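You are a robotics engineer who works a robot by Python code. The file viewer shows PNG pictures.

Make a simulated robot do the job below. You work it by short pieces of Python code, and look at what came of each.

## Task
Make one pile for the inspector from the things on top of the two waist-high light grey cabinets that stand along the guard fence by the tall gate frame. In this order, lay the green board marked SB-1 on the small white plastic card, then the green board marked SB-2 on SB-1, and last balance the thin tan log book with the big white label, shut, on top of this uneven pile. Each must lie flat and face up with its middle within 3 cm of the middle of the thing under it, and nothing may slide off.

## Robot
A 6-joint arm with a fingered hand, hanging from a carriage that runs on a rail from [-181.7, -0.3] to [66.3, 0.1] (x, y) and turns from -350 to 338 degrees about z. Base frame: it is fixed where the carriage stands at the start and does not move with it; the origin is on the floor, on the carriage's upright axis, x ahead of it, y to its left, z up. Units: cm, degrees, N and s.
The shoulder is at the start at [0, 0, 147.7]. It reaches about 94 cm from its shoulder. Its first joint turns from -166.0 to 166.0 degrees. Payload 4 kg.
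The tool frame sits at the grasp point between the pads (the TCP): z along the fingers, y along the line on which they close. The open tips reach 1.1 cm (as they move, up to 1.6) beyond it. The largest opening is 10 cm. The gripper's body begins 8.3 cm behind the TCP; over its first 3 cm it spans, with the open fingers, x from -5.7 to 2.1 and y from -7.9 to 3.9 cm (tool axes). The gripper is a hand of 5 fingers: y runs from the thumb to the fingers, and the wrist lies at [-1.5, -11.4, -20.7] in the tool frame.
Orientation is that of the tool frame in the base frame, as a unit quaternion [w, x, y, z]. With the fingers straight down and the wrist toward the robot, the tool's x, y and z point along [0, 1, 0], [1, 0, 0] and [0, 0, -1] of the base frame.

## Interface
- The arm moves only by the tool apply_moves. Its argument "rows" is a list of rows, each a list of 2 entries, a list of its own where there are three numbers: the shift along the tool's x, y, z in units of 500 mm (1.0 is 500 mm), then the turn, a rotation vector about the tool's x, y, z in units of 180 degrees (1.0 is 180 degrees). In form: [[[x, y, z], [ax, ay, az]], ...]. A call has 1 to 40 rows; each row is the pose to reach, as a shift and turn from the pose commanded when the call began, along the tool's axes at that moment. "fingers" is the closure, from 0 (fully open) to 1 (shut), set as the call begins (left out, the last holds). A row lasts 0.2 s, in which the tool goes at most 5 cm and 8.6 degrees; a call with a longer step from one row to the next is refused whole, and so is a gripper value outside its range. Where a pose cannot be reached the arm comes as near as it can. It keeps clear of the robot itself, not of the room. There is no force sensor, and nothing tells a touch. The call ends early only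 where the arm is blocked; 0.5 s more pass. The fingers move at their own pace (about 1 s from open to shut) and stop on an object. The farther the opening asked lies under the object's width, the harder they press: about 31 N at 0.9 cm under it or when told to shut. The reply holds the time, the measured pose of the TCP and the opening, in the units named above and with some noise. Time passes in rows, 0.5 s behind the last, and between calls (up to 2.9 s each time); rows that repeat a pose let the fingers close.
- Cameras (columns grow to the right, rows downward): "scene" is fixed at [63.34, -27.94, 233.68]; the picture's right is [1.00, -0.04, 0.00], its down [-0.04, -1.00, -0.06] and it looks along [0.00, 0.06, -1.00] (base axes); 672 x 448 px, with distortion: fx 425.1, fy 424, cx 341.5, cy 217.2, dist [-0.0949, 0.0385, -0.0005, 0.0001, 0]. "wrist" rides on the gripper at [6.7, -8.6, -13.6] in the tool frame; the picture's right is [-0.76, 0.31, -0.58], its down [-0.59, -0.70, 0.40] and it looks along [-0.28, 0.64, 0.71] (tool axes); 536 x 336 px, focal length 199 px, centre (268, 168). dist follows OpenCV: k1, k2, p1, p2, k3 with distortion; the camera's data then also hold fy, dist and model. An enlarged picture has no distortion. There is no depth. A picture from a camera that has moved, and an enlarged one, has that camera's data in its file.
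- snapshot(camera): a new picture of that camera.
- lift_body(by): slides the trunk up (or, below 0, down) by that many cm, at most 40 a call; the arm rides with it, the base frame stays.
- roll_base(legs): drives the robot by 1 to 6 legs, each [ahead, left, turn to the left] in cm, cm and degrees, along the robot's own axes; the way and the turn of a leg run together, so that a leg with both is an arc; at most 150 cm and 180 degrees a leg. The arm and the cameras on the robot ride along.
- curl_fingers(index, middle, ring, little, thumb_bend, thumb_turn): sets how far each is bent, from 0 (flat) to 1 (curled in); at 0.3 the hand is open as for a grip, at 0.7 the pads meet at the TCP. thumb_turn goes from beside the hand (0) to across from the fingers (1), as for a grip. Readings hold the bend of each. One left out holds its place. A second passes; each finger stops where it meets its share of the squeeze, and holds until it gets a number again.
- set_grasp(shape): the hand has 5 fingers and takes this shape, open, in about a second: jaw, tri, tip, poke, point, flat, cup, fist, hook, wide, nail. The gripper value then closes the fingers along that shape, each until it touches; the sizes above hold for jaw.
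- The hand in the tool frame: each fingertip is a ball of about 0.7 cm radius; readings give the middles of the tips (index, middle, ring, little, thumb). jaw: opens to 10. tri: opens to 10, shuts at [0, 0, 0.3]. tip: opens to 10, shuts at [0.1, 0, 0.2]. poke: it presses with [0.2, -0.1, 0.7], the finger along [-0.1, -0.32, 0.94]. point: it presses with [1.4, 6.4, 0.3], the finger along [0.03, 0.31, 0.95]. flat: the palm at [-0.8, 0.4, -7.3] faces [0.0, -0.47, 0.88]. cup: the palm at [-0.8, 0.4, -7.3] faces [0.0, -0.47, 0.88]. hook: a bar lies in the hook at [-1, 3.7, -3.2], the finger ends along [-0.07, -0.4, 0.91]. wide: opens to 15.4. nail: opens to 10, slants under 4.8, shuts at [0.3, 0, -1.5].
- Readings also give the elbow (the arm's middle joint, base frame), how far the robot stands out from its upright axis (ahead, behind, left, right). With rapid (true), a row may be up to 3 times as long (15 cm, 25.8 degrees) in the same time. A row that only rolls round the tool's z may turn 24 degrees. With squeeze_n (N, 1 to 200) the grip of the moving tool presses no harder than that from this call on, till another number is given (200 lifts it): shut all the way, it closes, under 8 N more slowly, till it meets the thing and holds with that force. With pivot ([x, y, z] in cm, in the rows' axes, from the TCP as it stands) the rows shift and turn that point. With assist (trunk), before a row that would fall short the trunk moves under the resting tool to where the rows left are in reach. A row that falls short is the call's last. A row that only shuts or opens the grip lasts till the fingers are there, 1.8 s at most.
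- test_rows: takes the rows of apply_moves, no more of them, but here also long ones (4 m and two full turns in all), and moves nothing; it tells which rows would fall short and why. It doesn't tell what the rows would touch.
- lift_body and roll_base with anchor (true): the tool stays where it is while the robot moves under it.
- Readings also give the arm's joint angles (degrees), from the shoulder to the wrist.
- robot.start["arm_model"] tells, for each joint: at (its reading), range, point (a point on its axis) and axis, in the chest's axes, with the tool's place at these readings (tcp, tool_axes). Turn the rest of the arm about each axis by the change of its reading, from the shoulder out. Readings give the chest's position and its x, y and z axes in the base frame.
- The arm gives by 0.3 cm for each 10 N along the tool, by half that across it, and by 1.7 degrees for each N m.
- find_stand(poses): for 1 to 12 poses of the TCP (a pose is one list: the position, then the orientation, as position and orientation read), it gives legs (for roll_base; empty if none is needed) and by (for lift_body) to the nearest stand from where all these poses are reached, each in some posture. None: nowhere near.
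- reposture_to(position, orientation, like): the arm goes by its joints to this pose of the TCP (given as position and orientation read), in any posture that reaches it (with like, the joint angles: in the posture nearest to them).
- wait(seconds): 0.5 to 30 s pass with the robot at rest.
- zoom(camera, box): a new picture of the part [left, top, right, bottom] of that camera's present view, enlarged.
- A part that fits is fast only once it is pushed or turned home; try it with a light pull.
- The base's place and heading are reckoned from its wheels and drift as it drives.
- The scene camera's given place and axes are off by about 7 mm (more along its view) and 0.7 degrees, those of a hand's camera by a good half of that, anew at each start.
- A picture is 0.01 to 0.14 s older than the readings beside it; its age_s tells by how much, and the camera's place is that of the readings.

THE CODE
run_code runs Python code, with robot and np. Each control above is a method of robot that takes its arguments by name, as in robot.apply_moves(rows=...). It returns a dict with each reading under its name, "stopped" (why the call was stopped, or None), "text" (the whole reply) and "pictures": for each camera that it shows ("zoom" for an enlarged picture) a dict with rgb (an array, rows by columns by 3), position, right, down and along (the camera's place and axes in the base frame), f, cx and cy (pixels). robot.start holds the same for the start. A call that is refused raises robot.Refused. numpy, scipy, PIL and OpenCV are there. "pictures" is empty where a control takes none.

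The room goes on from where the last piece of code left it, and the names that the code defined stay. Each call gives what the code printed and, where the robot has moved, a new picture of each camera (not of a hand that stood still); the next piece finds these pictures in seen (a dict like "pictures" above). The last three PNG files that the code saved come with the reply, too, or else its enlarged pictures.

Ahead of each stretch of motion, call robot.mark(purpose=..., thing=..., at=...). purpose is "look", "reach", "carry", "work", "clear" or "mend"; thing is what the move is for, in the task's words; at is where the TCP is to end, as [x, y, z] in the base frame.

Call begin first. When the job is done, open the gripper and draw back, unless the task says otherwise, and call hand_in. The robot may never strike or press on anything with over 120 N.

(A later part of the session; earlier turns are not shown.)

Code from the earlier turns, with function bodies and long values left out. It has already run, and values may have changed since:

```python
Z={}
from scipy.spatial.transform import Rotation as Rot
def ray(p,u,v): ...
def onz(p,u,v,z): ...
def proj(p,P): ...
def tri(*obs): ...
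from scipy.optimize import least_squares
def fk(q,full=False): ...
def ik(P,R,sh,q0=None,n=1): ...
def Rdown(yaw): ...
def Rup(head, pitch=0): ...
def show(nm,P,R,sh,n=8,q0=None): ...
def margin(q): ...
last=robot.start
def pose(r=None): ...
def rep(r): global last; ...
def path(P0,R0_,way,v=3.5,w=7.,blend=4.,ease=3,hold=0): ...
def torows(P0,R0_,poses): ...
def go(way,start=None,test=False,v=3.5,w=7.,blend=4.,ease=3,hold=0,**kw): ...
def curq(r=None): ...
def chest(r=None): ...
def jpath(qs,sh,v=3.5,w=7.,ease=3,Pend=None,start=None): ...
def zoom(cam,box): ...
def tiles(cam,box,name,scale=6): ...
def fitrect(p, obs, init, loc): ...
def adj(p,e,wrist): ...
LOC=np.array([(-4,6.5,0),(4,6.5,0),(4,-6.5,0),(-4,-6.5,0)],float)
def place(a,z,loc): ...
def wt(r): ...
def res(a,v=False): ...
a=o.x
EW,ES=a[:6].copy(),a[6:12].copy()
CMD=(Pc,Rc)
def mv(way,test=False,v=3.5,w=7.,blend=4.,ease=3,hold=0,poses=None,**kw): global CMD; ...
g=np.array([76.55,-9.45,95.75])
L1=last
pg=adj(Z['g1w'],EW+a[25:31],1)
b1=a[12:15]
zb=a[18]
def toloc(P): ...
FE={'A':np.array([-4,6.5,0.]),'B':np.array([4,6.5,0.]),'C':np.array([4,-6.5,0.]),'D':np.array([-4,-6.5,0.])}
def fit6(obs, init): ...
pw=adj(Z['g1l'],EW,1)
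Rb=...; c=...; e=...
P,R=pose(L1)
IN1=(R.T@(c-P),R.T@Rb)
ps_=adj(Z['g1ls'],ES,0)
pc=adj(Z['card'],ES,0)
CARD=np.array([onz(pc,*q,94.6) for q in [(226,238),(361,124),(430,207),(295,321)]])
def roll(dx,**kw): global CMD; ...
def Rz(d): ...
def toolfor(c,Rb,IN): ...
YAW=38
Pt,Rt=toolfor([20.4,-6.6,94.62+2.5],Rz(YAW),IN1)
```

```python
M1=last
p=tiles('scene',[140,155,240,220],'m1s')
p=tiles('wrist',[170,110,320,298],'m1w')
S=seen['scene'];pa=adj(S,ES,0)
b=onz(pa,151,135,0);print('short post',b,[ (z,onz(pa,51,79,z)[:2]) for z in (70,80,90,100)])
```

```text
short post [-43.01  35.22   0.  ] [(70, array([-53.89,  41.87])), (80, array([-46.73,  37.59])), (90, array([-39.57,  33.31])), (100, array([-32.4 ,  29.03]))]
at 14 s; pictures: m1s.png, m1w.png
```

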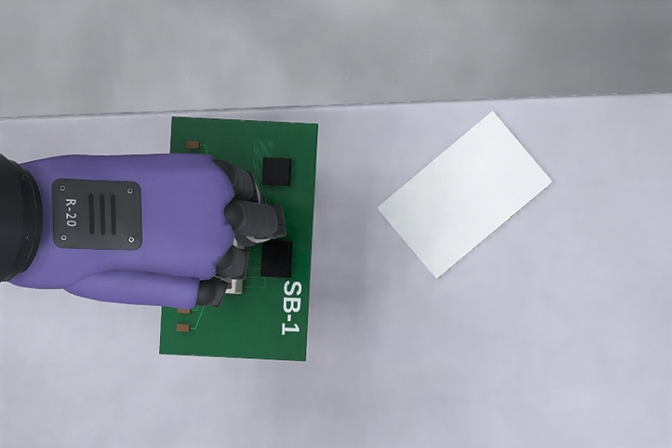

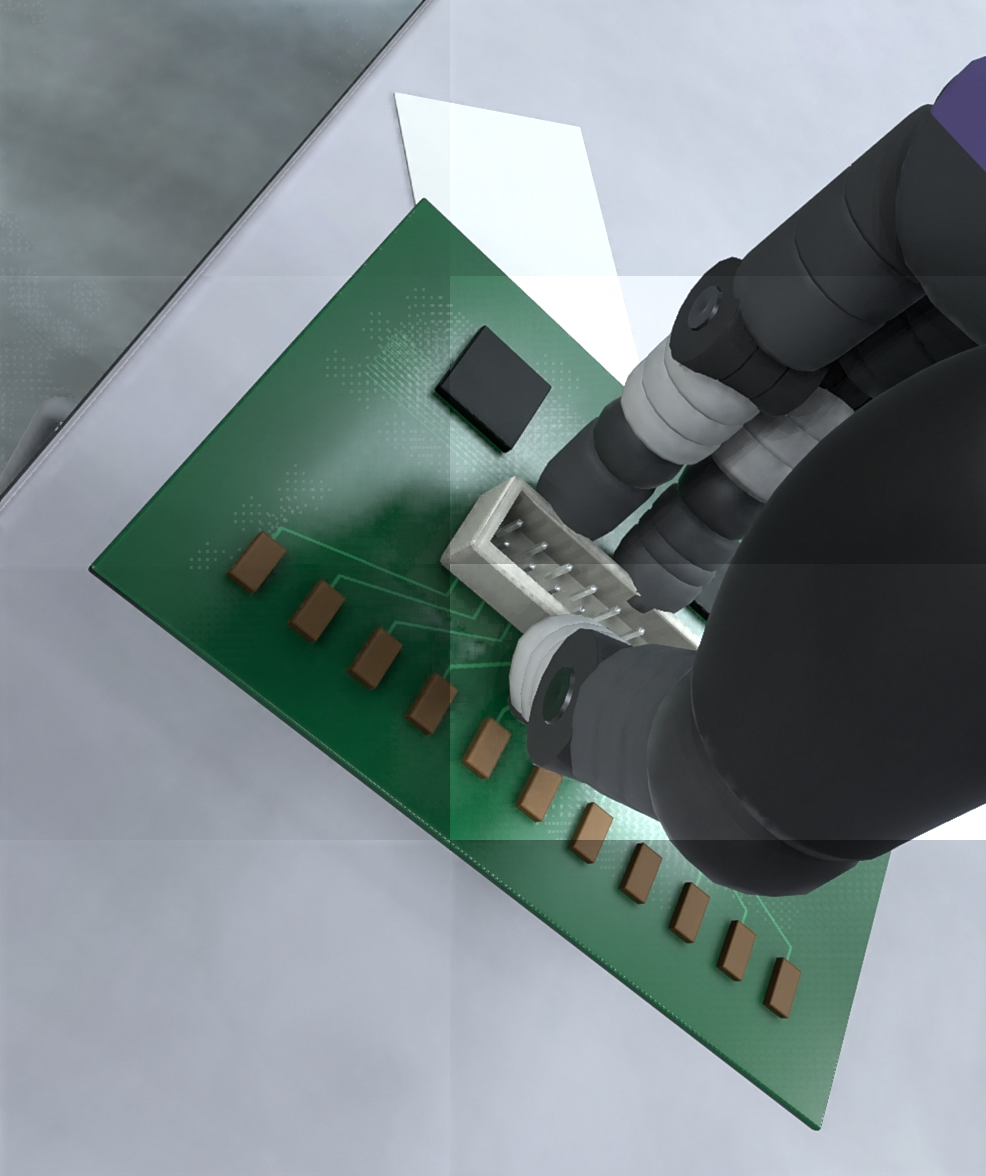

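```python
pw=adj(Z['m1w'],EW,1)
c,Rb,e=fit6([(pw,dict(A=(88,568),B=(424,198),D=(820,1128),k1=(516,475),k2=(476,542),kf=(440,561),ch1=(485,325),ch2=(551,386),cap0=(258,562),cap3=(433,704),cap10=(784,987)))],[10,-10.3,100.5,0,0,0])
print(c,np.degrees(Rot.from_matrix(Rb).as_rotvec()),e)
P,R=pose(M1);IN1=(R.T@(c-P),R.T@Rb);print('in tool',IN1[0])
ps_=adj(Z['m1s'],ES,0)
q=np.array([onz(ps_,*q,c[2]) for q in [(172,116),(319,123),(306,360),(159,353)]]);print(q,q.mean(0))
print('card by wrist',onz(pw,395,93,94.45),onz(pw,581,127,94.45),'scene',CARD[1],CARD[2])
for z in (94.2,94.45,94.7): print(z,np.linalg.norm(onz(pw,395,93,z)-onz(pw,581,127,z)))
print('edge',onz(pw,425,5,94.37),onz(pw,0,505,94.37))
```

```text
[  9.94 -10.07 100.36] [ 3.01  0.18 -4.67] [ 2.3 -1.7 -1.2 -2.4  0.2 -0.7  2.   0.2 -5.3  2.6  0.3 -0.7 -0.4  0.4  0.1  0.4  0.6  0.4  0.1  0.2  0.9  1.3]
in tool [-0.96 -0.03  1.33]
[[  6.39  -3.34 100.36]
 [ 14.43  -4.   100.36]
 [ 13.55 -17.   100.36]
 [  5.54 -16.34 100.36]] [  9.98 -10.17 100.36]
card by wrist [22.22 -2.41 94.45] [25.62 -6.64 94.45] scene [22.31 -2.59 94.6 ] [25.59 -6.78 94.6 ]
94.2 5.495374834105869
94.45 5.4304732454883355
94.7 5.365571656870802
edge [25.45 -1.62 94.37] [ 8.93 -1.65 94.37]
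at 14 s; pictures: none, as the robot has not moved
```

```python
Pt,Rt=toolfor([20.4,-6.5,94.6],Rz(YAW),IN1);print(Pt)
robot.mark(purpose='carry',thing='green board SB-1',at=Pt.tolist())
ps=path(*CMD,[(Pt+[0,0,3.0],Rt),(Pt+[0,0,.9],Rt)],v=3,w=7,blend=2,ease=2)
ps+=[(Pt+[0,0,.4],Rt),(Pt+[0,0,.1],Rt),(Pt,Rt)]
mv(None,poses=ps,test=True)
r=mv(None,poses=ps)
p=tiles('wrist',[170,110,320,298],'p1w')
p=tiles('scene',[160,150,260,215],'p1s')
```

```text
[19.71 -5.74 95.88]
12 every row is in reach
fingertips at the last pose, as now bent (base frame): [[19.9, -3.9, 95.6], [20.9, -5.2, 95.6], [19.6, -8.2, 101.5], [20.4, -8.6, 102.3], [18.7, -6.3, 95.6]]
t 16.6 P [19.8  -5.54 95.93] x [-0.696, 0.716, -0.046] y [0.717, 0.697, 0.004] z [0.035, -0.03, -0.999] w 1.07 stopped None
  q [21.5, 39.7, 0.0, 48.0, -59.3, -51.6, -7.7] base [-42.17, -0.05, 0.2] chest [-42.25, 0.03, 147.77] out [67.5, 9.7, 9.4, 24.2]
  bend [0.66, 0.68, 1.0, 1.0, 0.66, 1.0] tips [[0.88, 1.27, 0.35], [-1.08, 1.09, 0.32], [-2.35, -2.0, -5.48], [-3.24, -1.71, -6.22], [0.04, -1.34, 0.29]]
  rows 12 off [0.09 0.2  0.05] rot off [ 0.32 -0.01  0.65]
at 17 s; pictures: scene, wrist, p1w.png, p1s.png
```

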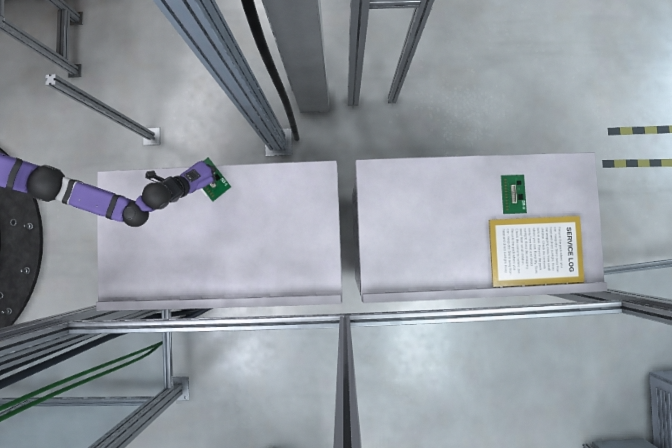

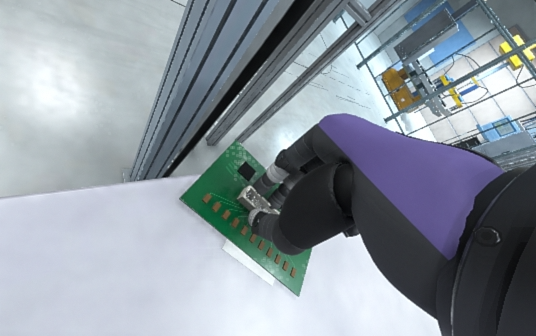

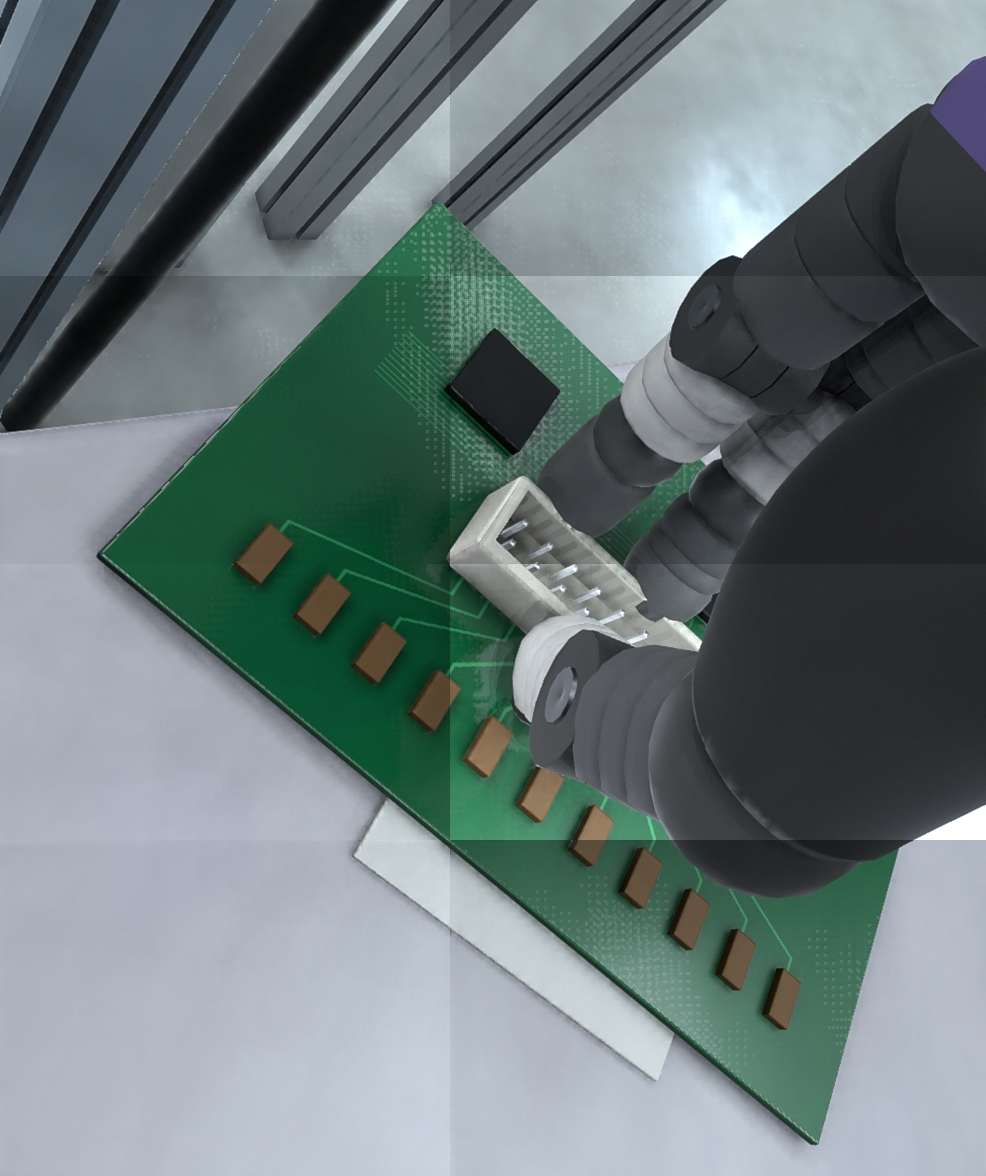

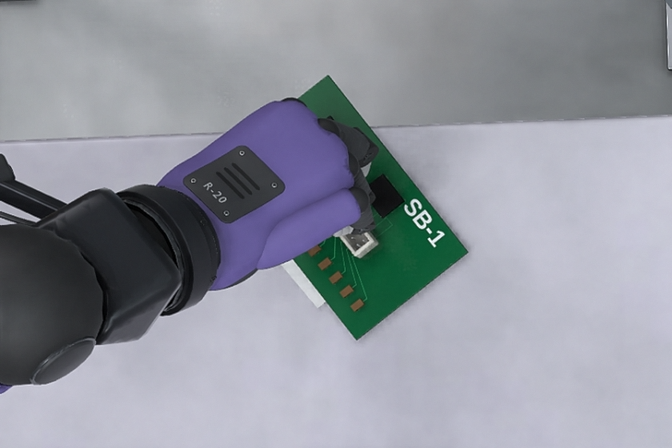

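```python
P1=last
pw=adj(Z['p1w'],EW,1)
c,Rb,e=fit6([(pw,dict(A=(97,555),B=(439,202),D=(818,1143),k1=(526,476),k2=(485,541),kf=(449,559),ch1=(495,328),ch2=(560,391),cap0=(265,553),cap3=(436,700),cap10=(783,998)))],[20,-6.3,94.6,0,0,.66])
print(c,Rot.from_matrix(Rb).as_euler('xyz',degrees=True),e)
for z in (94.2,94.4,94.6): print(z,onz(pw,353,856,z),onz(pw,657,1079,z),np.linalg.norm(onz(pw,353,856,z)-onz(pw,657,1079,z)))
print(CARD[0],CARD[3])
```

```text
[20.47 -6.29 94.63] [ 0.24  0.45 37.02] [ 3.2 -2.6 -1.6 -2.6  0.  -0.8  0.3 -0.2 -7.   1.8 -1.8 -0.1  1.   0.3  0.7 -0.4  1.9  1.3  1.1  1.4  1.5  1.8]
94.2 [15.69 -7.84 94.2 ] [ 19.14 -12.1   94.2 ] 5.482180195094333
94.4 [15.59 -7.83 94.4 ] [ 19.   -12.03  94.4 ] 5.4091896391549446
94.6 [15.5  -7.81 94.6 ] [ 18.86 -11.96  94.6 ] 5.336199083215562
[15.65 -7.95 94.6 ] [ 18.93 -12.12  94.6 ]
at 17 s; pictures: none, as the robot has not moved
```

```python
P0,Rc0=CMD
rel=np.array([55.4,-13.7,102.0]);Ph=rel+[chest()[0],0,0]
robot.mark(purpose='clear',thing='green board SB-1',at=Ph.tolist())
ps=[(P0,Rc0)]+path(P0,Rc0,[(P0+[0,0,3.5],Rc0),(Ph,Rdown(0))],v=3,w=7.5,blend=2,ease=3)
mv(None,poses=ps,test=True)
r=mv(None,poses=ps,fingers=0.72)
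```

```text
11 every row is in reach
fingertips at the last pose, as now bent (base frame): [[14.5, -12.5, 101.7], [14.2, -14.4, 101.6], [11.2, -15.7, 107.5], [11.5, -16.6, 108.2], [11.9, -13.4, 101.7]]
t 20.1 P [ 13.2  -13.42 101.95] x [-0.011, 1.0, 0.001] y [1.0, 0.011, 0.001] z [0.001, 0.001, -1.0] w 2.76 stopped None
  q [27.2, 22.4, 0.0, 90.5, -56.9, -70.4, 32.8] base [-42.17, -0.05, 0.2] chest [-42.25, 0.03, 147.77] out [60.9, 9.5, 9.5, 25.1]
  bend [0.59, 0.59, 0.94, 0.96, 0.59, 1.0] tips [[0.91, 2.08, 0.36], [-0.86, 2.04, 0.37], [-2.3, -1.69, -4.08], [-3.32, -1.64, -4.9], [0.0, -2.29, 0.37]]
  rows 11 off [ 0.05  0.28 -0.05] rot off [ 0.08 -0.08  0.65]
at 20 s; pictures: scene, wrist
```

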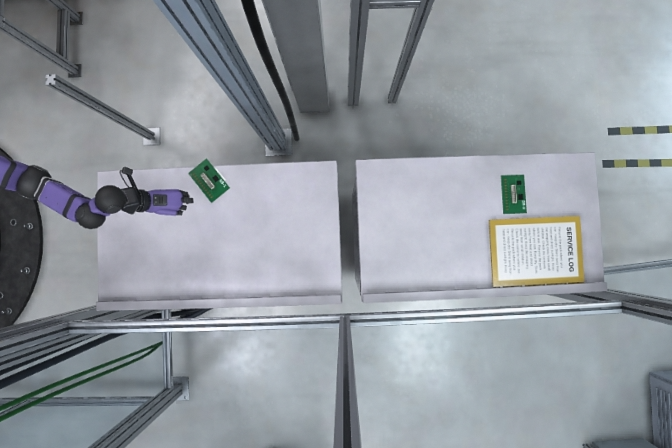

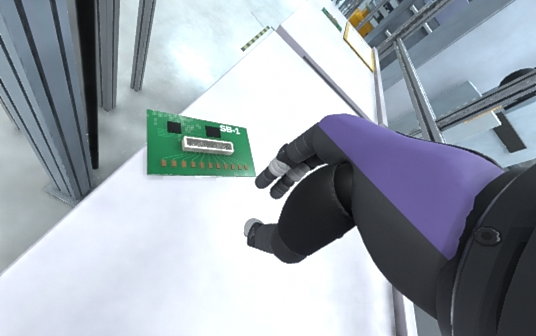

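```python
A1=last
p=tiles('scene',[165,147,255,212],'a1s')
p=tiles('wrist',[135,95,270,190],'a1w')
robot.mark(purpose='reach',thing='green board SB-2',at=[121.2,-13.7,96.0])
roll(108)
H2=last
p=tiles('wrist',[155,150,315,298],'h2w')
```

```text
t 25.6 P [121.13 -14.5  102.12] x [0.011, 1.0, 0.001] y [1.0, -0.011, 0.001] z [0.001, 0.001, -1.0] w 2.76 stopped None
  q [27.2, 22.4, 0.0, 90.4, -56.9, -70.4, 32.7] base [66.38, 0.16, -0.9] chest [65.96, 0.16, 147.71] out [61.0, 9.5, 9.5, 25.1]
  bend [0.59, 0.59, 0.94, 0.96, 0.59, 1.0] tips [[0.91, 2.08, 0.36], [-0.86, 2.04, 0.37], [-2.3, -1.69, -4.08], [-3.32, -1.64, -4.9], [0.0, -2.29, 0.37]]
  chest moved [108.21   0.13  -0.06]
  off [-0.23 -0.93  0.12] [ 0.08 -0.08 -0.65]
at 26 s; pictures: scene, wrist, a1s.png, a1w.png, h2w.png
```

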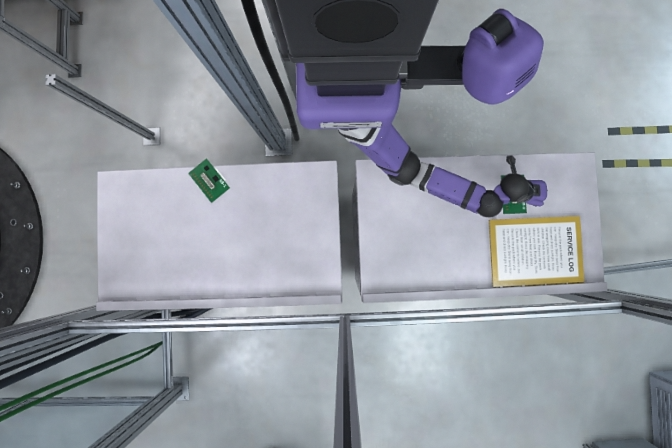

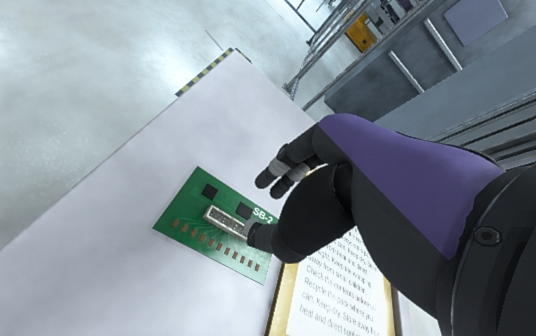

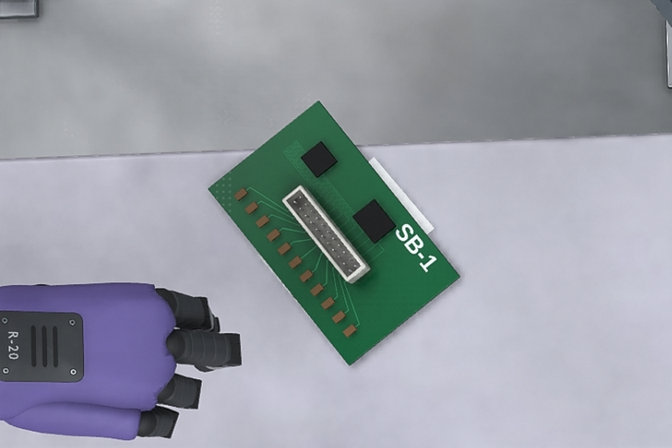

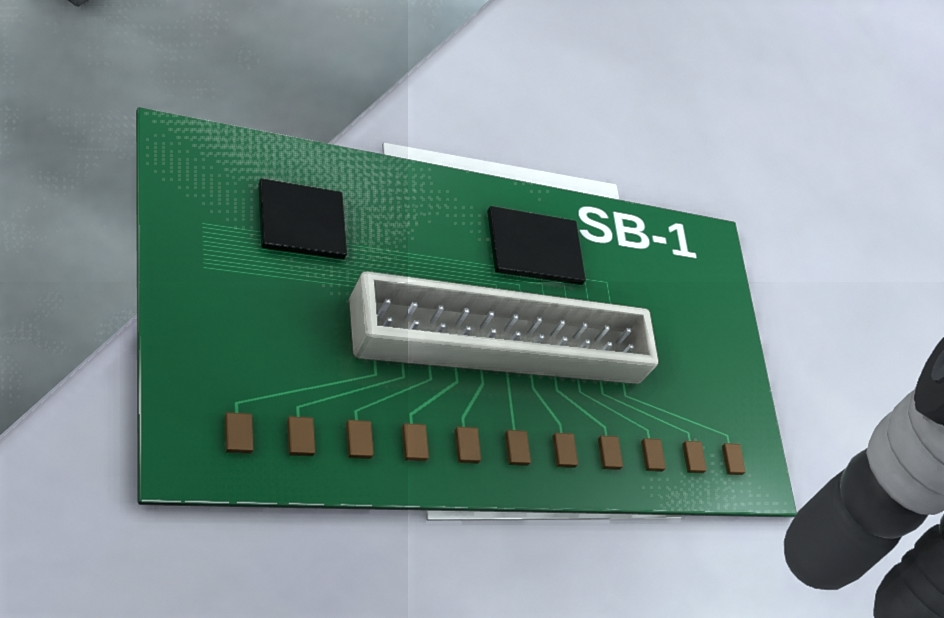

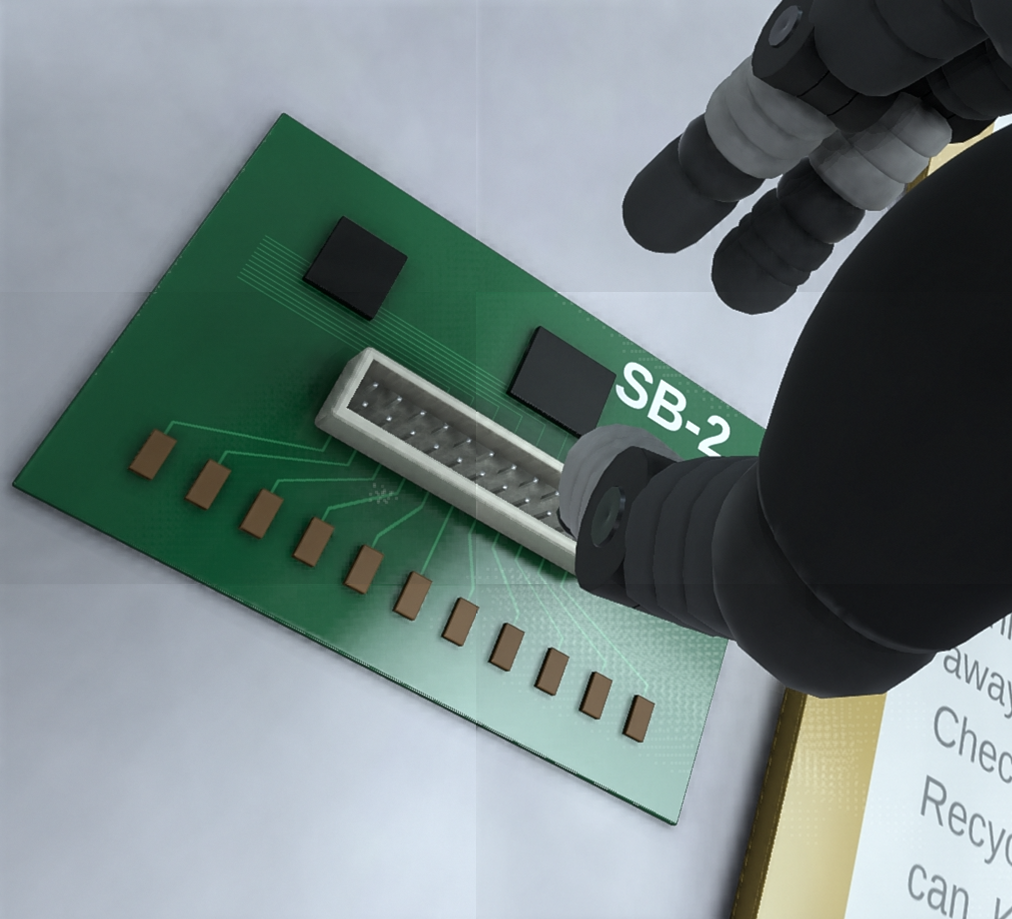

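```python
pw=adj(Z['a1w'],EW,1)
cw,Rw,e=fit6([(pw,dict(A=(139,501),B=(137,108),C=(736,222),D=(795,514),k1=(362,271),k2=(365,333),kf=(355,356),ch1=(261,179),ch2=(343,192),cap0=(240,431),cap3=(415,441),cap10=(735,458)))],[20,-6.3,94.6,0,0,.66])
print('SB1 wrist',cw,Rot.from_matrix(Rw).as_euler('xyz',degrees=True),e)
ps_=adj(Z['a1s'],ES,0)
print('SB1 scene',fitrect(ps_,[(208,188),(318,101),(460,277),(350,365)],[20,-6,94.6,.66],LOC))
pw=adj(Z['h2w'],EW,1)
ob=dict(A=(12,483),B=(283,113),D=(677,823),k1=(369,347),k2=(333,411),kf=(316,423),ch1=(343,216),ch2=(407,256),cap0=(153,454),cap3=(314,541),cap10=(640,718))
c2,R2,e=fit6([(pw,ob)],[121,-14.3,94.6,0,0,0])
print('SB2',c2,Rot.from_matrix(R2).as_euler('xyz',degrees=True),e)
print(fitrect(pw,list(ob.values()),[121,-14.3,94.6,0],[FE[k] for k in ob]))
```

```text
SB1 wrist [19.92 -6.61 94.54] [-0.52  0.17 37.06] [-1.2 -1.3  0.7 -0.1 -1.3 -1.1  0.9 -0.6  1.7 -0.2  0.9  1.9 -0.8 -0.1  0.7  0.1 -1.2  0.2 -0.5  0.4  0.1  0.3 -0.1  0.5]
SB1 scene (array([19.75, -6.76, 94.12]), np.float64(37.240595005912795), array([ 0. ,  0.7,  0.5, -0.3,  0.1, -0.6, -0.6,  0.2]))
SB2 [121.12 -14.98  94.47] [-0.53  0.06  0.31] [ 0.5 -0.1 -0.9 -0.4 -0.4 -0.3  2.5 -1.9 -2.   0.4 -1.  -0.7  0.1  0.6  0.5  0.8  0.7  0.5 -0.6  0.6  0.6  0.5]
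(array([121.11, -14.98,  94.49]), np.float64(0.44698980647017056), array([ 0.4,  0.6, -1. , -1.7, -1.6, -0.6,  3. , -1.8, -1.4,  0.8, -0.8, -0.6,  0.3, -0.1,  0.6,  0.4,  0.9,  1. , -0.2,  1.1, -0.2,  0.5]))
at 26 s; pictures: none, as the robot has not moved
```

```python
CMD=pose(H2)
def roll(dx,**kw):
    global CMD
    P0,R0_=pose();r=rep(robot.roll_base(legs=[[dx,0,0]],**kw));P,R=pose(r)
    T=R@R0_.T;CMD=(P+T@(CMD[0]-P0),T@CMD[1]);return r
g=np.array([121.11-0.23+0.1,-14.98+1.3,94.48+1.45])
robot.mark(purpose='reach',thing='green board SB-2',at=g.tolist())
r=mv([(g+[0,0,2.5],Rdown(0.3)),(g,Rdown(0.3))],v=1.5,ease=2,fingers=0.76)
G2=last
p=tiles('wrist',[165,135,320,298],'g2w')
```

```text
t 27.2 P [120.99 -13.77  96.  ] x [-0.007, 1.0, 0.003] y [1.0, 0.007, 0.0] z [-0.0, 0.003, -1.0] w 2.32 stopped None
  q [24.3, 17.5, 0.0, 85.1, -36.7, -63.7, 12.8] base [66.41, 0.17, -0.9] chest [65.99, 0.15, 147.72] out [60.7, 9.4, 9.4, 21.3]
  bend [0.59, 0.61, 0.93, 0.95, 0.6, 1.0] tips [[0.85, 1.96, 0.39], [-0.92, 1.97, 0.32], [-2.45, -1.7, -4.03], [-3.31, -1.49, -4.82], [0.0, -1.91, 0.32]]
  rows 6 off [ 0.01 -0.09  0.07] rot off [0.16 0.   0.1 ]
at 27 s; pictures: scene, wrist, g2w.png
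```

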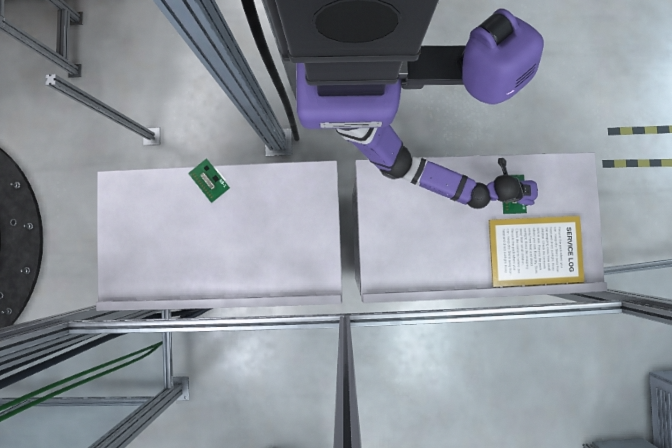

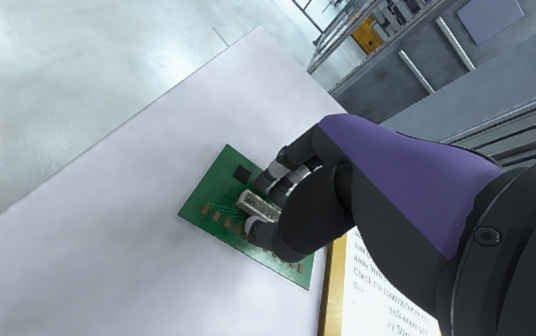

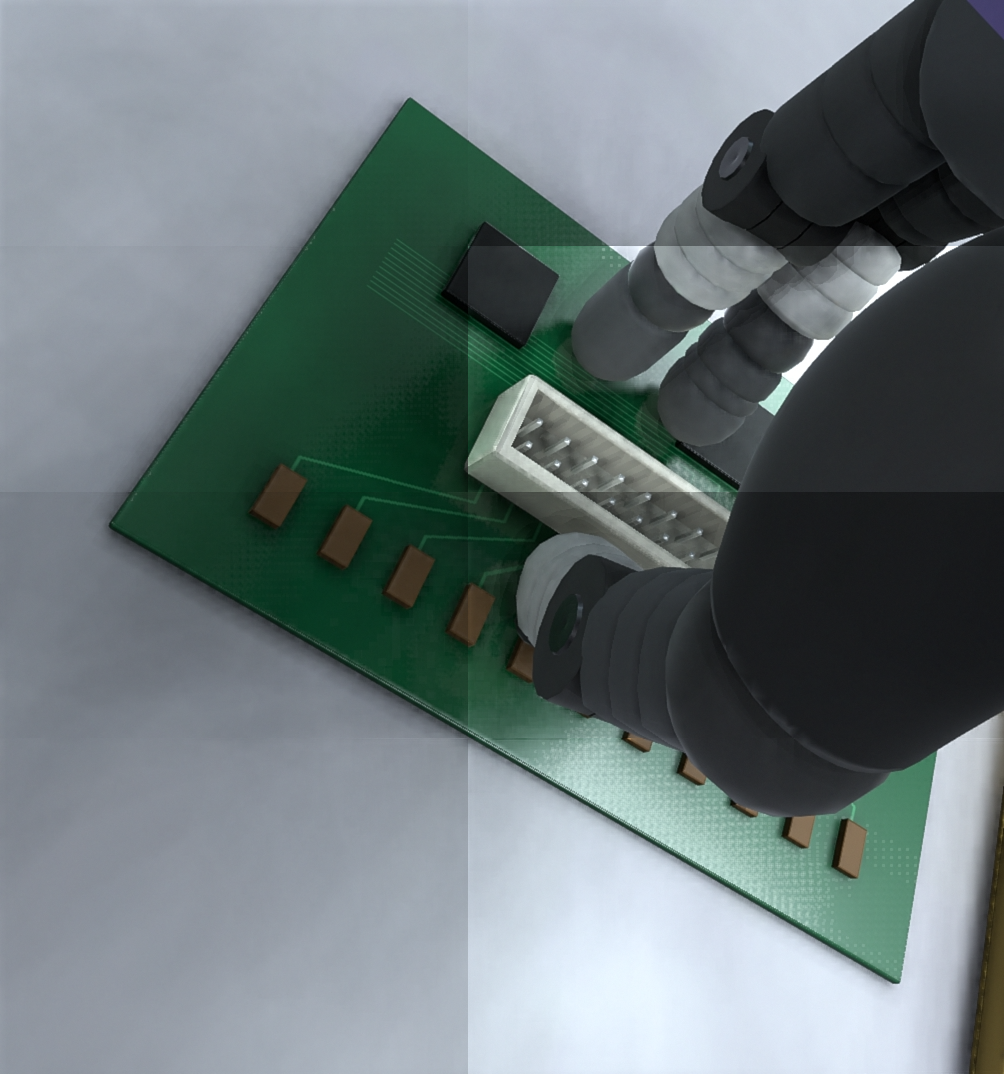

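```python
pw=adj(Z['g2w'],EW,1)
ob=dict(A=(109,523),B=(410,98),D=(900,981),k1=(531,374),k2=(494,449),kf=(464,467),ch1=(486,222),ch2=(559,275),cap0=(279,496),cap3=(471,614),cap10=(851,848))
print(fitrect(pw,list(ob.values()),[121,-14.3,94.6,0],[FE[k] for k in ob]))
r=mv(None,poses=[CMD,CMD],fingers=1.0,squeeze_n=6)
p=tiles('wrist',[165,135,320,298],'g2c')
```

```text
(array([121.  , -14.9 ,  94.52]), np.float64(0.3380277758236801), array([ 1.1, -0.3, -1.2, -2.5, -1.4, -0.4,  2.2, -0.6, -1.9,  2.1,  0.2,  0.4, -0.9, -0.3, -0.1,  0.1,  1.1, -0.3,  0.3,  0.5,  0.1,  1. ]))
t 28.3 P [120.99 -13.75  96.03] x [-0.007, 1.0, 0.003] y [1.0, 0.007, 0.0] z [-0.0, 0.003, -1.0] w 1.45 stopped None
  q [24.3, 17.4, 0.0, 85.2, -36.7, -63.8, 12.7] base [66.41, 0.17, -0.9] chest [66.0, 0.15, 147.71] out [60.2, 9.4, 9.4, 21.3]
  bend [0.68, 0.66, 0.93, 0.95, 0.64, 1.0] tips [[0.89, 1.14, 0.28], [-0.77, 1.15, 0.24], [-2.45, -1.7, -4.03], [-3.31, -1.49, -4.82], [0.03, -1.59, 0.31]]
  rows 2 off [ 0.01 -0.07  0.1 ] rot off [0.16 0.   0.1 ]
at 28 s; pictures: scene, wrist, g2c.png
```

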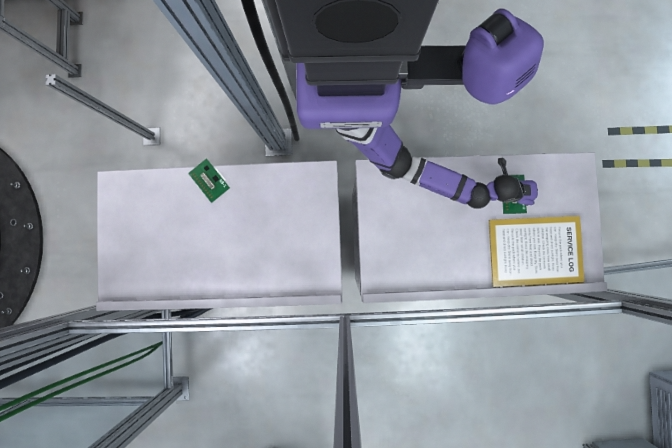

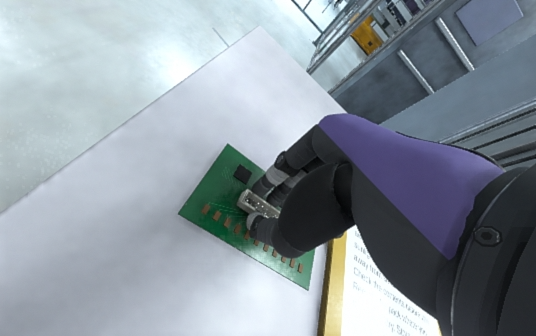

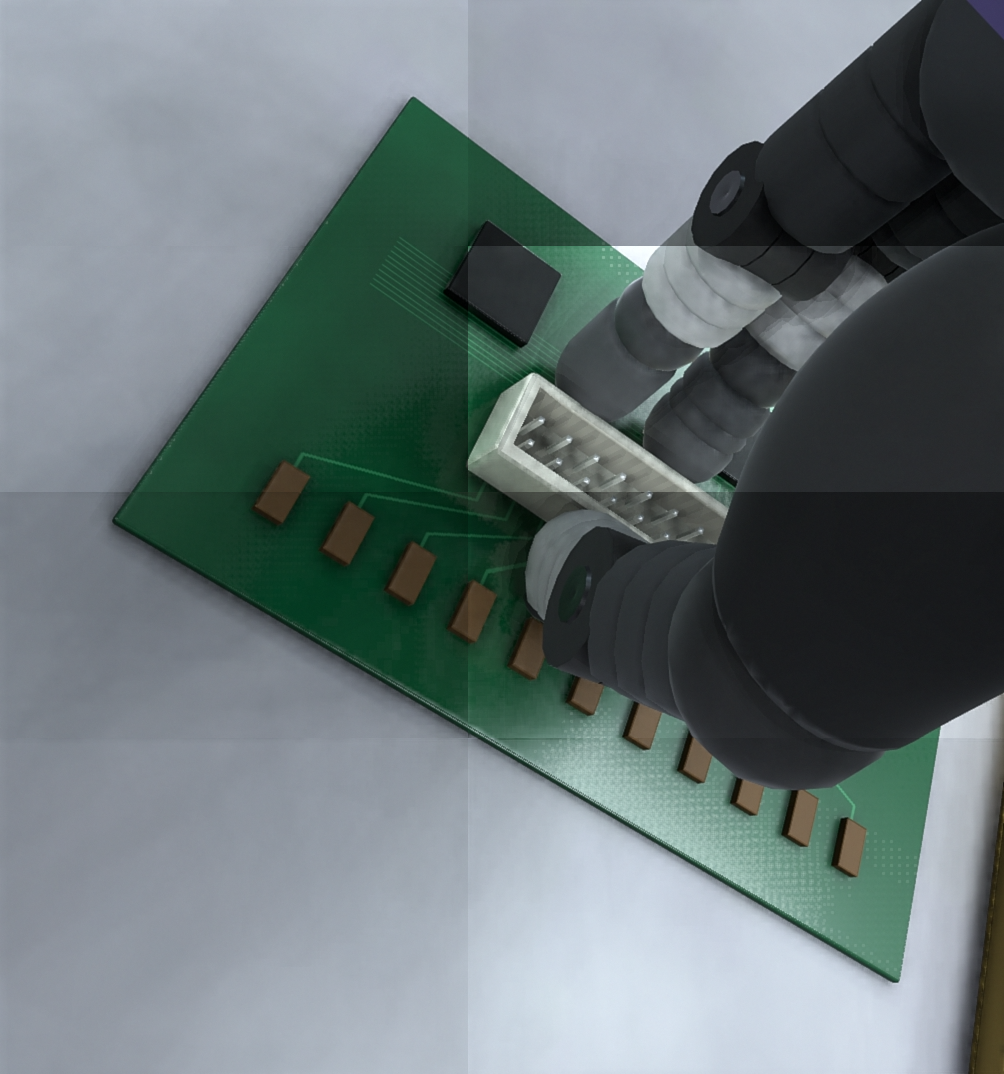

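```python
P0,Rc0=CMD
Ph=np.array([chest()[0]+61.0,-6.6,100.5])
robot.mark(purpose='carry',thing='green board SB-2',at=[19.2,-5.7,97.0])
ps=[(P0+[0,0,z],Rc0) for z in (0.15,0.7)]+path(P0+[0,0,.7],Rc0,[(P0+[0,0,3.2],Rc0),(Ph,Rdown(37))],v=2.5,w=7,blend=1.5,ease=2)
mv(None,poses=ps,test=True)
r=mv(None,poses=ps)
L2=last
p=tiles('wrist',[165,125,320,298],'l2w')
```

```text
10 every row is in reach
fingertips at the last pose, as now bent (base frame): [[127.3, -5.3, 100.2], [128.5, -6.6, 100.1], [127.1, -9.6, 104.5], [127.8, -10.2, 105.3], [125.7, -7.6, 100.2]]
t 30.7 P [127.15  -6.65 100.54] x [-0.602, 0.798, 0.002] y [0.798, 0.602, 0.004] z [0.002, 0.004, -1.0] w 1.26 stopped None
  q [22.4, 39.4, 0.0, 57.6, -69.5, -55.8, 11.1] base [66.41, 0.17, -0.9] chest [65.99, 0.16, 147.71] out [66.8, 9.8, 9.4, 25.2]
  bend [0.68, 0.67, 1.0, 1.0, 0.64, 1.0] tips [[0.77, 1.09, 0.23], [-0.92, 1.01, 0.45], [-2.26, -1.9, -5.48], [-3.2, -1.67, -6.26], [0.03, -1.5, 0.15]]
  rows 10 off [ 0.15 -0.05  0.04] rot off [ 0.21 -0.1   0.02]
at 31 s; pictures: scene, wrist, l2w.png
```

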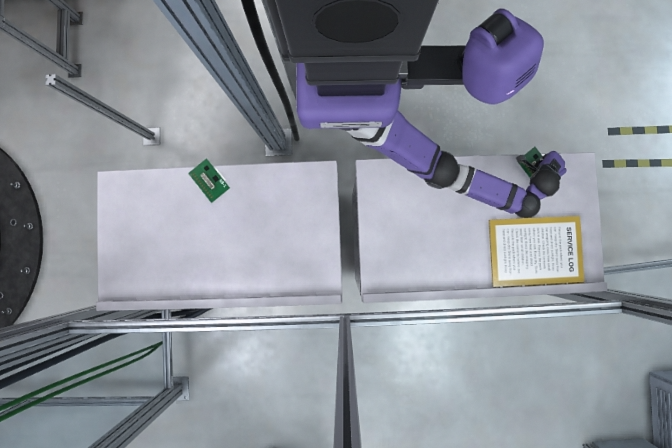

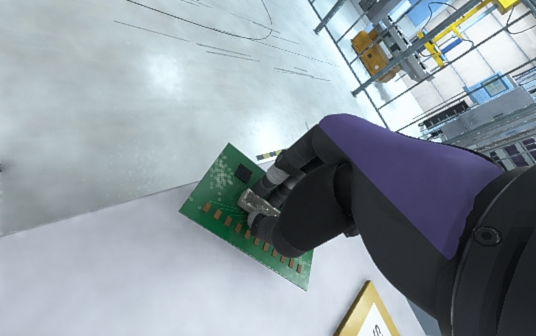

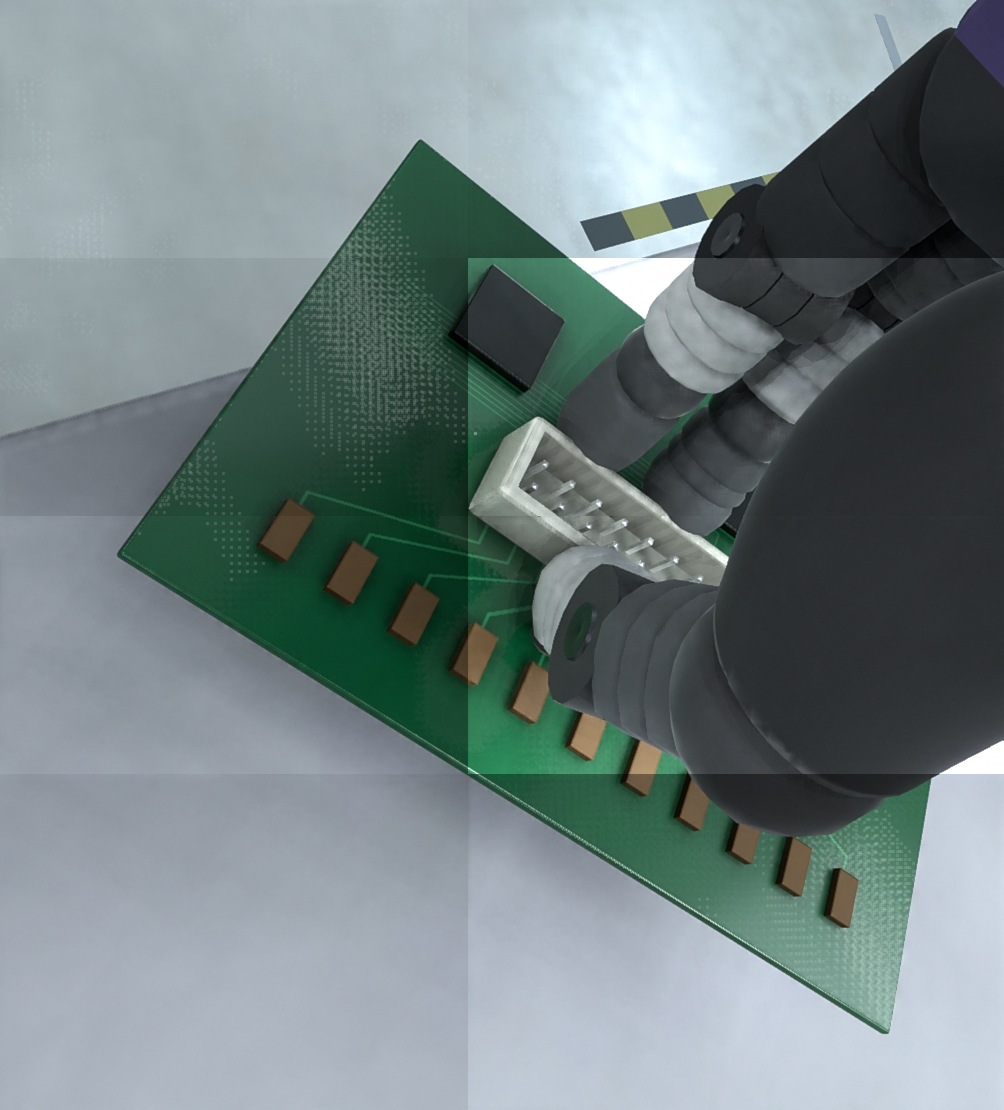

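```python
Z['bk2']=tiles('wrist',[300,255,420,336],'bk2')
roll(-108.5)
M2=last
p=tiles('wrist',[165,125,320,320],'m2w')
p=tiles('scene',[160,147,250,212],'m2s')
```

```text
t 36.5 P [ 15.67  -6.8  100.48] x [-0.602, 0.798, 0.002] y [0.798, 0.602, 0.004] z [0.002, 0.004, -1.0] w 1.21 stopped None
  q [22.4, 39.3, 0.0, 57.9, -69.6, -55.8, 11.3] base [-45.41, -0.08, -0.6] chest [-45.32, -0.12, 147.78] out [66.7, 9.8, 9.4, 25.2]
  bend [0.68, 0.67, 1.0, 1.0, 0.65, 1.0] tips [[0.77, 1.09, 0.23], [-0.92, 1.01, 0.45], [-2.26, -1.9, -5.48], [-3.2, -1.67, -6.26], [0.07, -1.52, 0.33]]
at 36 s; pictures: scene, wrist, bk2.png, m2w.png, m2s.png
```

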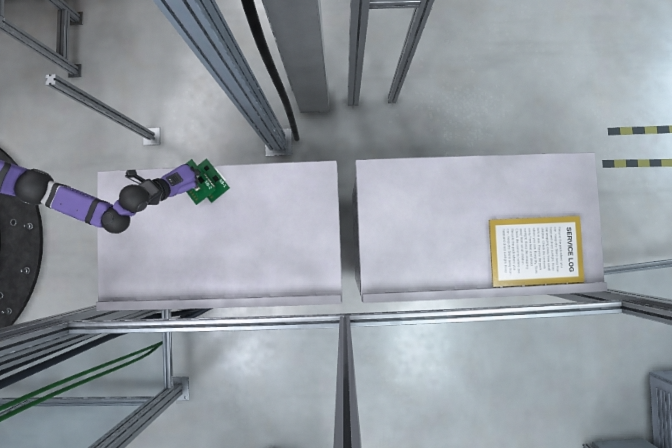

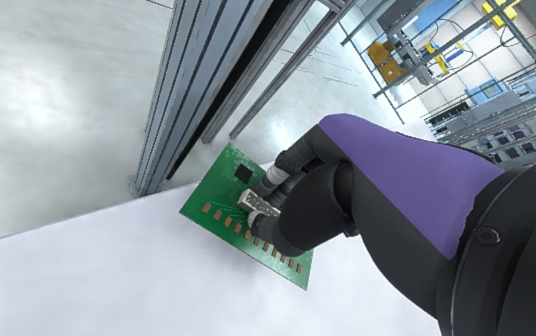

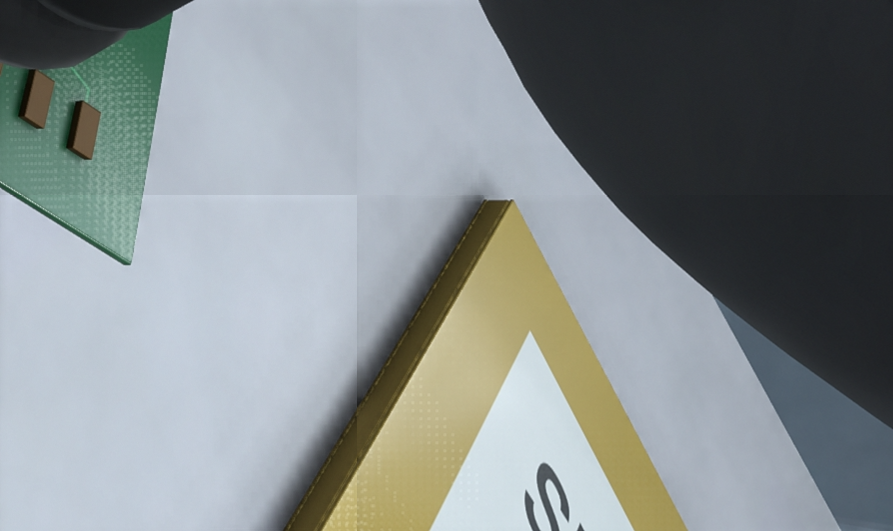

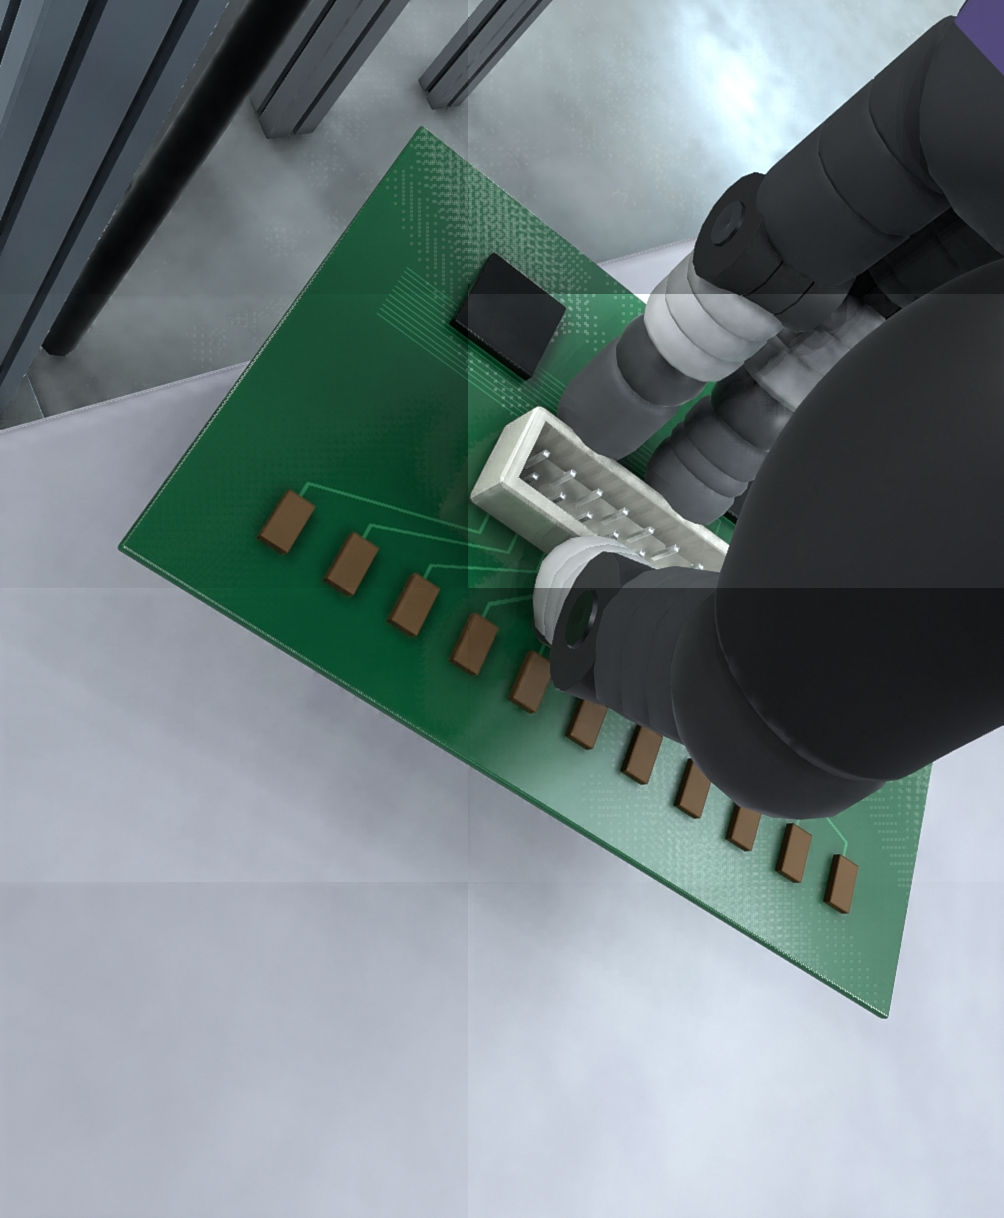

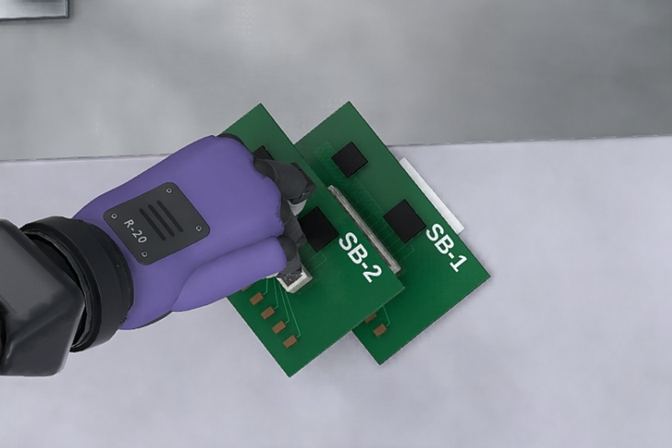

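```python
def rectxy(p,d,z,init):
    def res(x): return (proj(p,place(x,z,[FE[k] for k in d]))-np.array(list(d.values()))).ravel()
    o=least_squares(res,init);return o.x,o.fun.round(1)
pw=adj(Z['m2w'],EW,1)
c,Rb,e=fit6([(pw,dict(A=(118,546),B=(421,126),D=(888,1016),k1=(539,406),k2=(502,480),kf=(470,497),ch1=(494,252),ch2=(567,310),cap0=(287,521),cap3=(476,644),cap10=(843,884)))],[16,-7.3,99,0,0,.6])
print(c,Rot.from_matrix(Rb).as_euler('xyz',degrees=True),e)
P,R=pose(M2);IN2=(R.T@(c-P),R.T@Rb);print('in tool',IN2[0])
ps_=adj(Z['m2s'],ES,0)
s2,e=rectxy(ps_,dict(B=(261,103),C=(403,285),D=(290,376)),c[2],[16,-7,37]);print('SB2 scene',s2,e)
s1,e=rectxy(ps_,dict(B=(349,101),C=(491,277),D=(381,365)),94.6,[20,-7,37]);print('SB1 scene',s1,e)
s1b,e=rectxy(adj(Z['a1s'],ES,0),dict(A=(208,188),B=(318,101),C=(460,277),D=(350,365)),94.6,[20,-7,37]);print('SB1 scene',s1b,e)
pb=adj(Z['bk2'],EW,1)
print('book foot',onz(pb,484,200,94.35),[onz(pb,513,199,94.35+h) for h in (.6,.7,.8,.9)])
```

```text
[16.44 -7.72 98.98] [ 1.41 -0.02 36.29] [ 1.5 -1.2 -0.6 -0.9 -0.   0.   1.5 -0.6 -2.8  1.8 -0.2  0.4  0.1  1.  -1.  -2.   1.3  0.6 -0.9  0.2  0.8  0.7]
in tool [-1.2   0.06  1.5 ]
SB2 scene [16.36 -7.68 36.74] [-0.8 -0.6  1.6  0.4 -0.8  0.2]
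SB1 scene [19.96 -6.85 37.38] [ 0.1 -0.1  0.2 -0.5 -0.3  0.6]
SB1 scene [19.9  -6.84 37.24] [-0.4  0.6  0.5 -0.8  0.5 -0.4 -0.6  0.6]
book foot [143.3  -23.18  94.35] [array([143.57, -23.32,  94.95]), array([143.42, -23.23,  95.05]), array([143.28, -23.15,  95.15]), array([143.14, -23.06,  95.25])]
at 36 s; pictures: none, as the robot has not moved
```

```python
ct=np.array([c[0]+19.93-16.36,c[1]-6.85+7.68,95.61+0.3])
Pt,Rt=toolfor(ct,Rz(37.0),IN2);print(Pt)
robot.mark(purpose='carry',thing='green board SB-2',at=(Pt-[0,0,.3]).tolist())
Pm,Rm=pose();Pt=Pt+(CMD[0]-Pm)*0.5
ps=path(*CMD,[(Pt+[0,0,1.6],Rt),(Pt,Rt)],v=1.5,w=5,blend=1.,ease=2)
mv(None,poses=ps,test=True)
r=mv(None,poses=ps)
N2=last
p=tiles('wrist',[165,125,320,320],'n2w')
p=tiles('scene',[175,150,245,210],'n2s')
```

```text
[19.21 -5.95 97.38]
6 every row is in reach
fingertips at the last pose, as now bent (base frame): [[19.7, -4.6, 97.1], [20.7, -6.0, 97.0], [19.2, -8.8, 103.0], [19.9, -9.4, 103.8], [18.2, -6.8, 97.1]]
t 38.1 P [19.25 -5.82 97.35] x [-0.609, 0.793, -0.026] y [0.793, 0.609, 0.006] z [0.021, -0.017, -1.0] w 1.21 stopped None
  q [18.9, 42.8, 0.0, 44.7, -53.1, -51.2, -5.5] base [-45.43, -0.08, -0.6] chest [-45.34, -0.11, 147.79] out [70.2, 9.7, 9.4, 22.4]
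  bend [0.68, 0.67, 1.0, 1.0, 0.65, 1.0] tips [[0.77, 1.09, 0.23], [-0.92, 1.01, 0.45], [-2.26, -1.9, -5.48], [-3.2, -1.67, -6.26], [0.07, -1.52, 0.33]]
  rows 6 off [ 0.12  0.1  -0.01] rot off [-0.03 -0.26 -0.19]
at 38 s; pictures: scene, wrist, n2w.png, n2s.png
```

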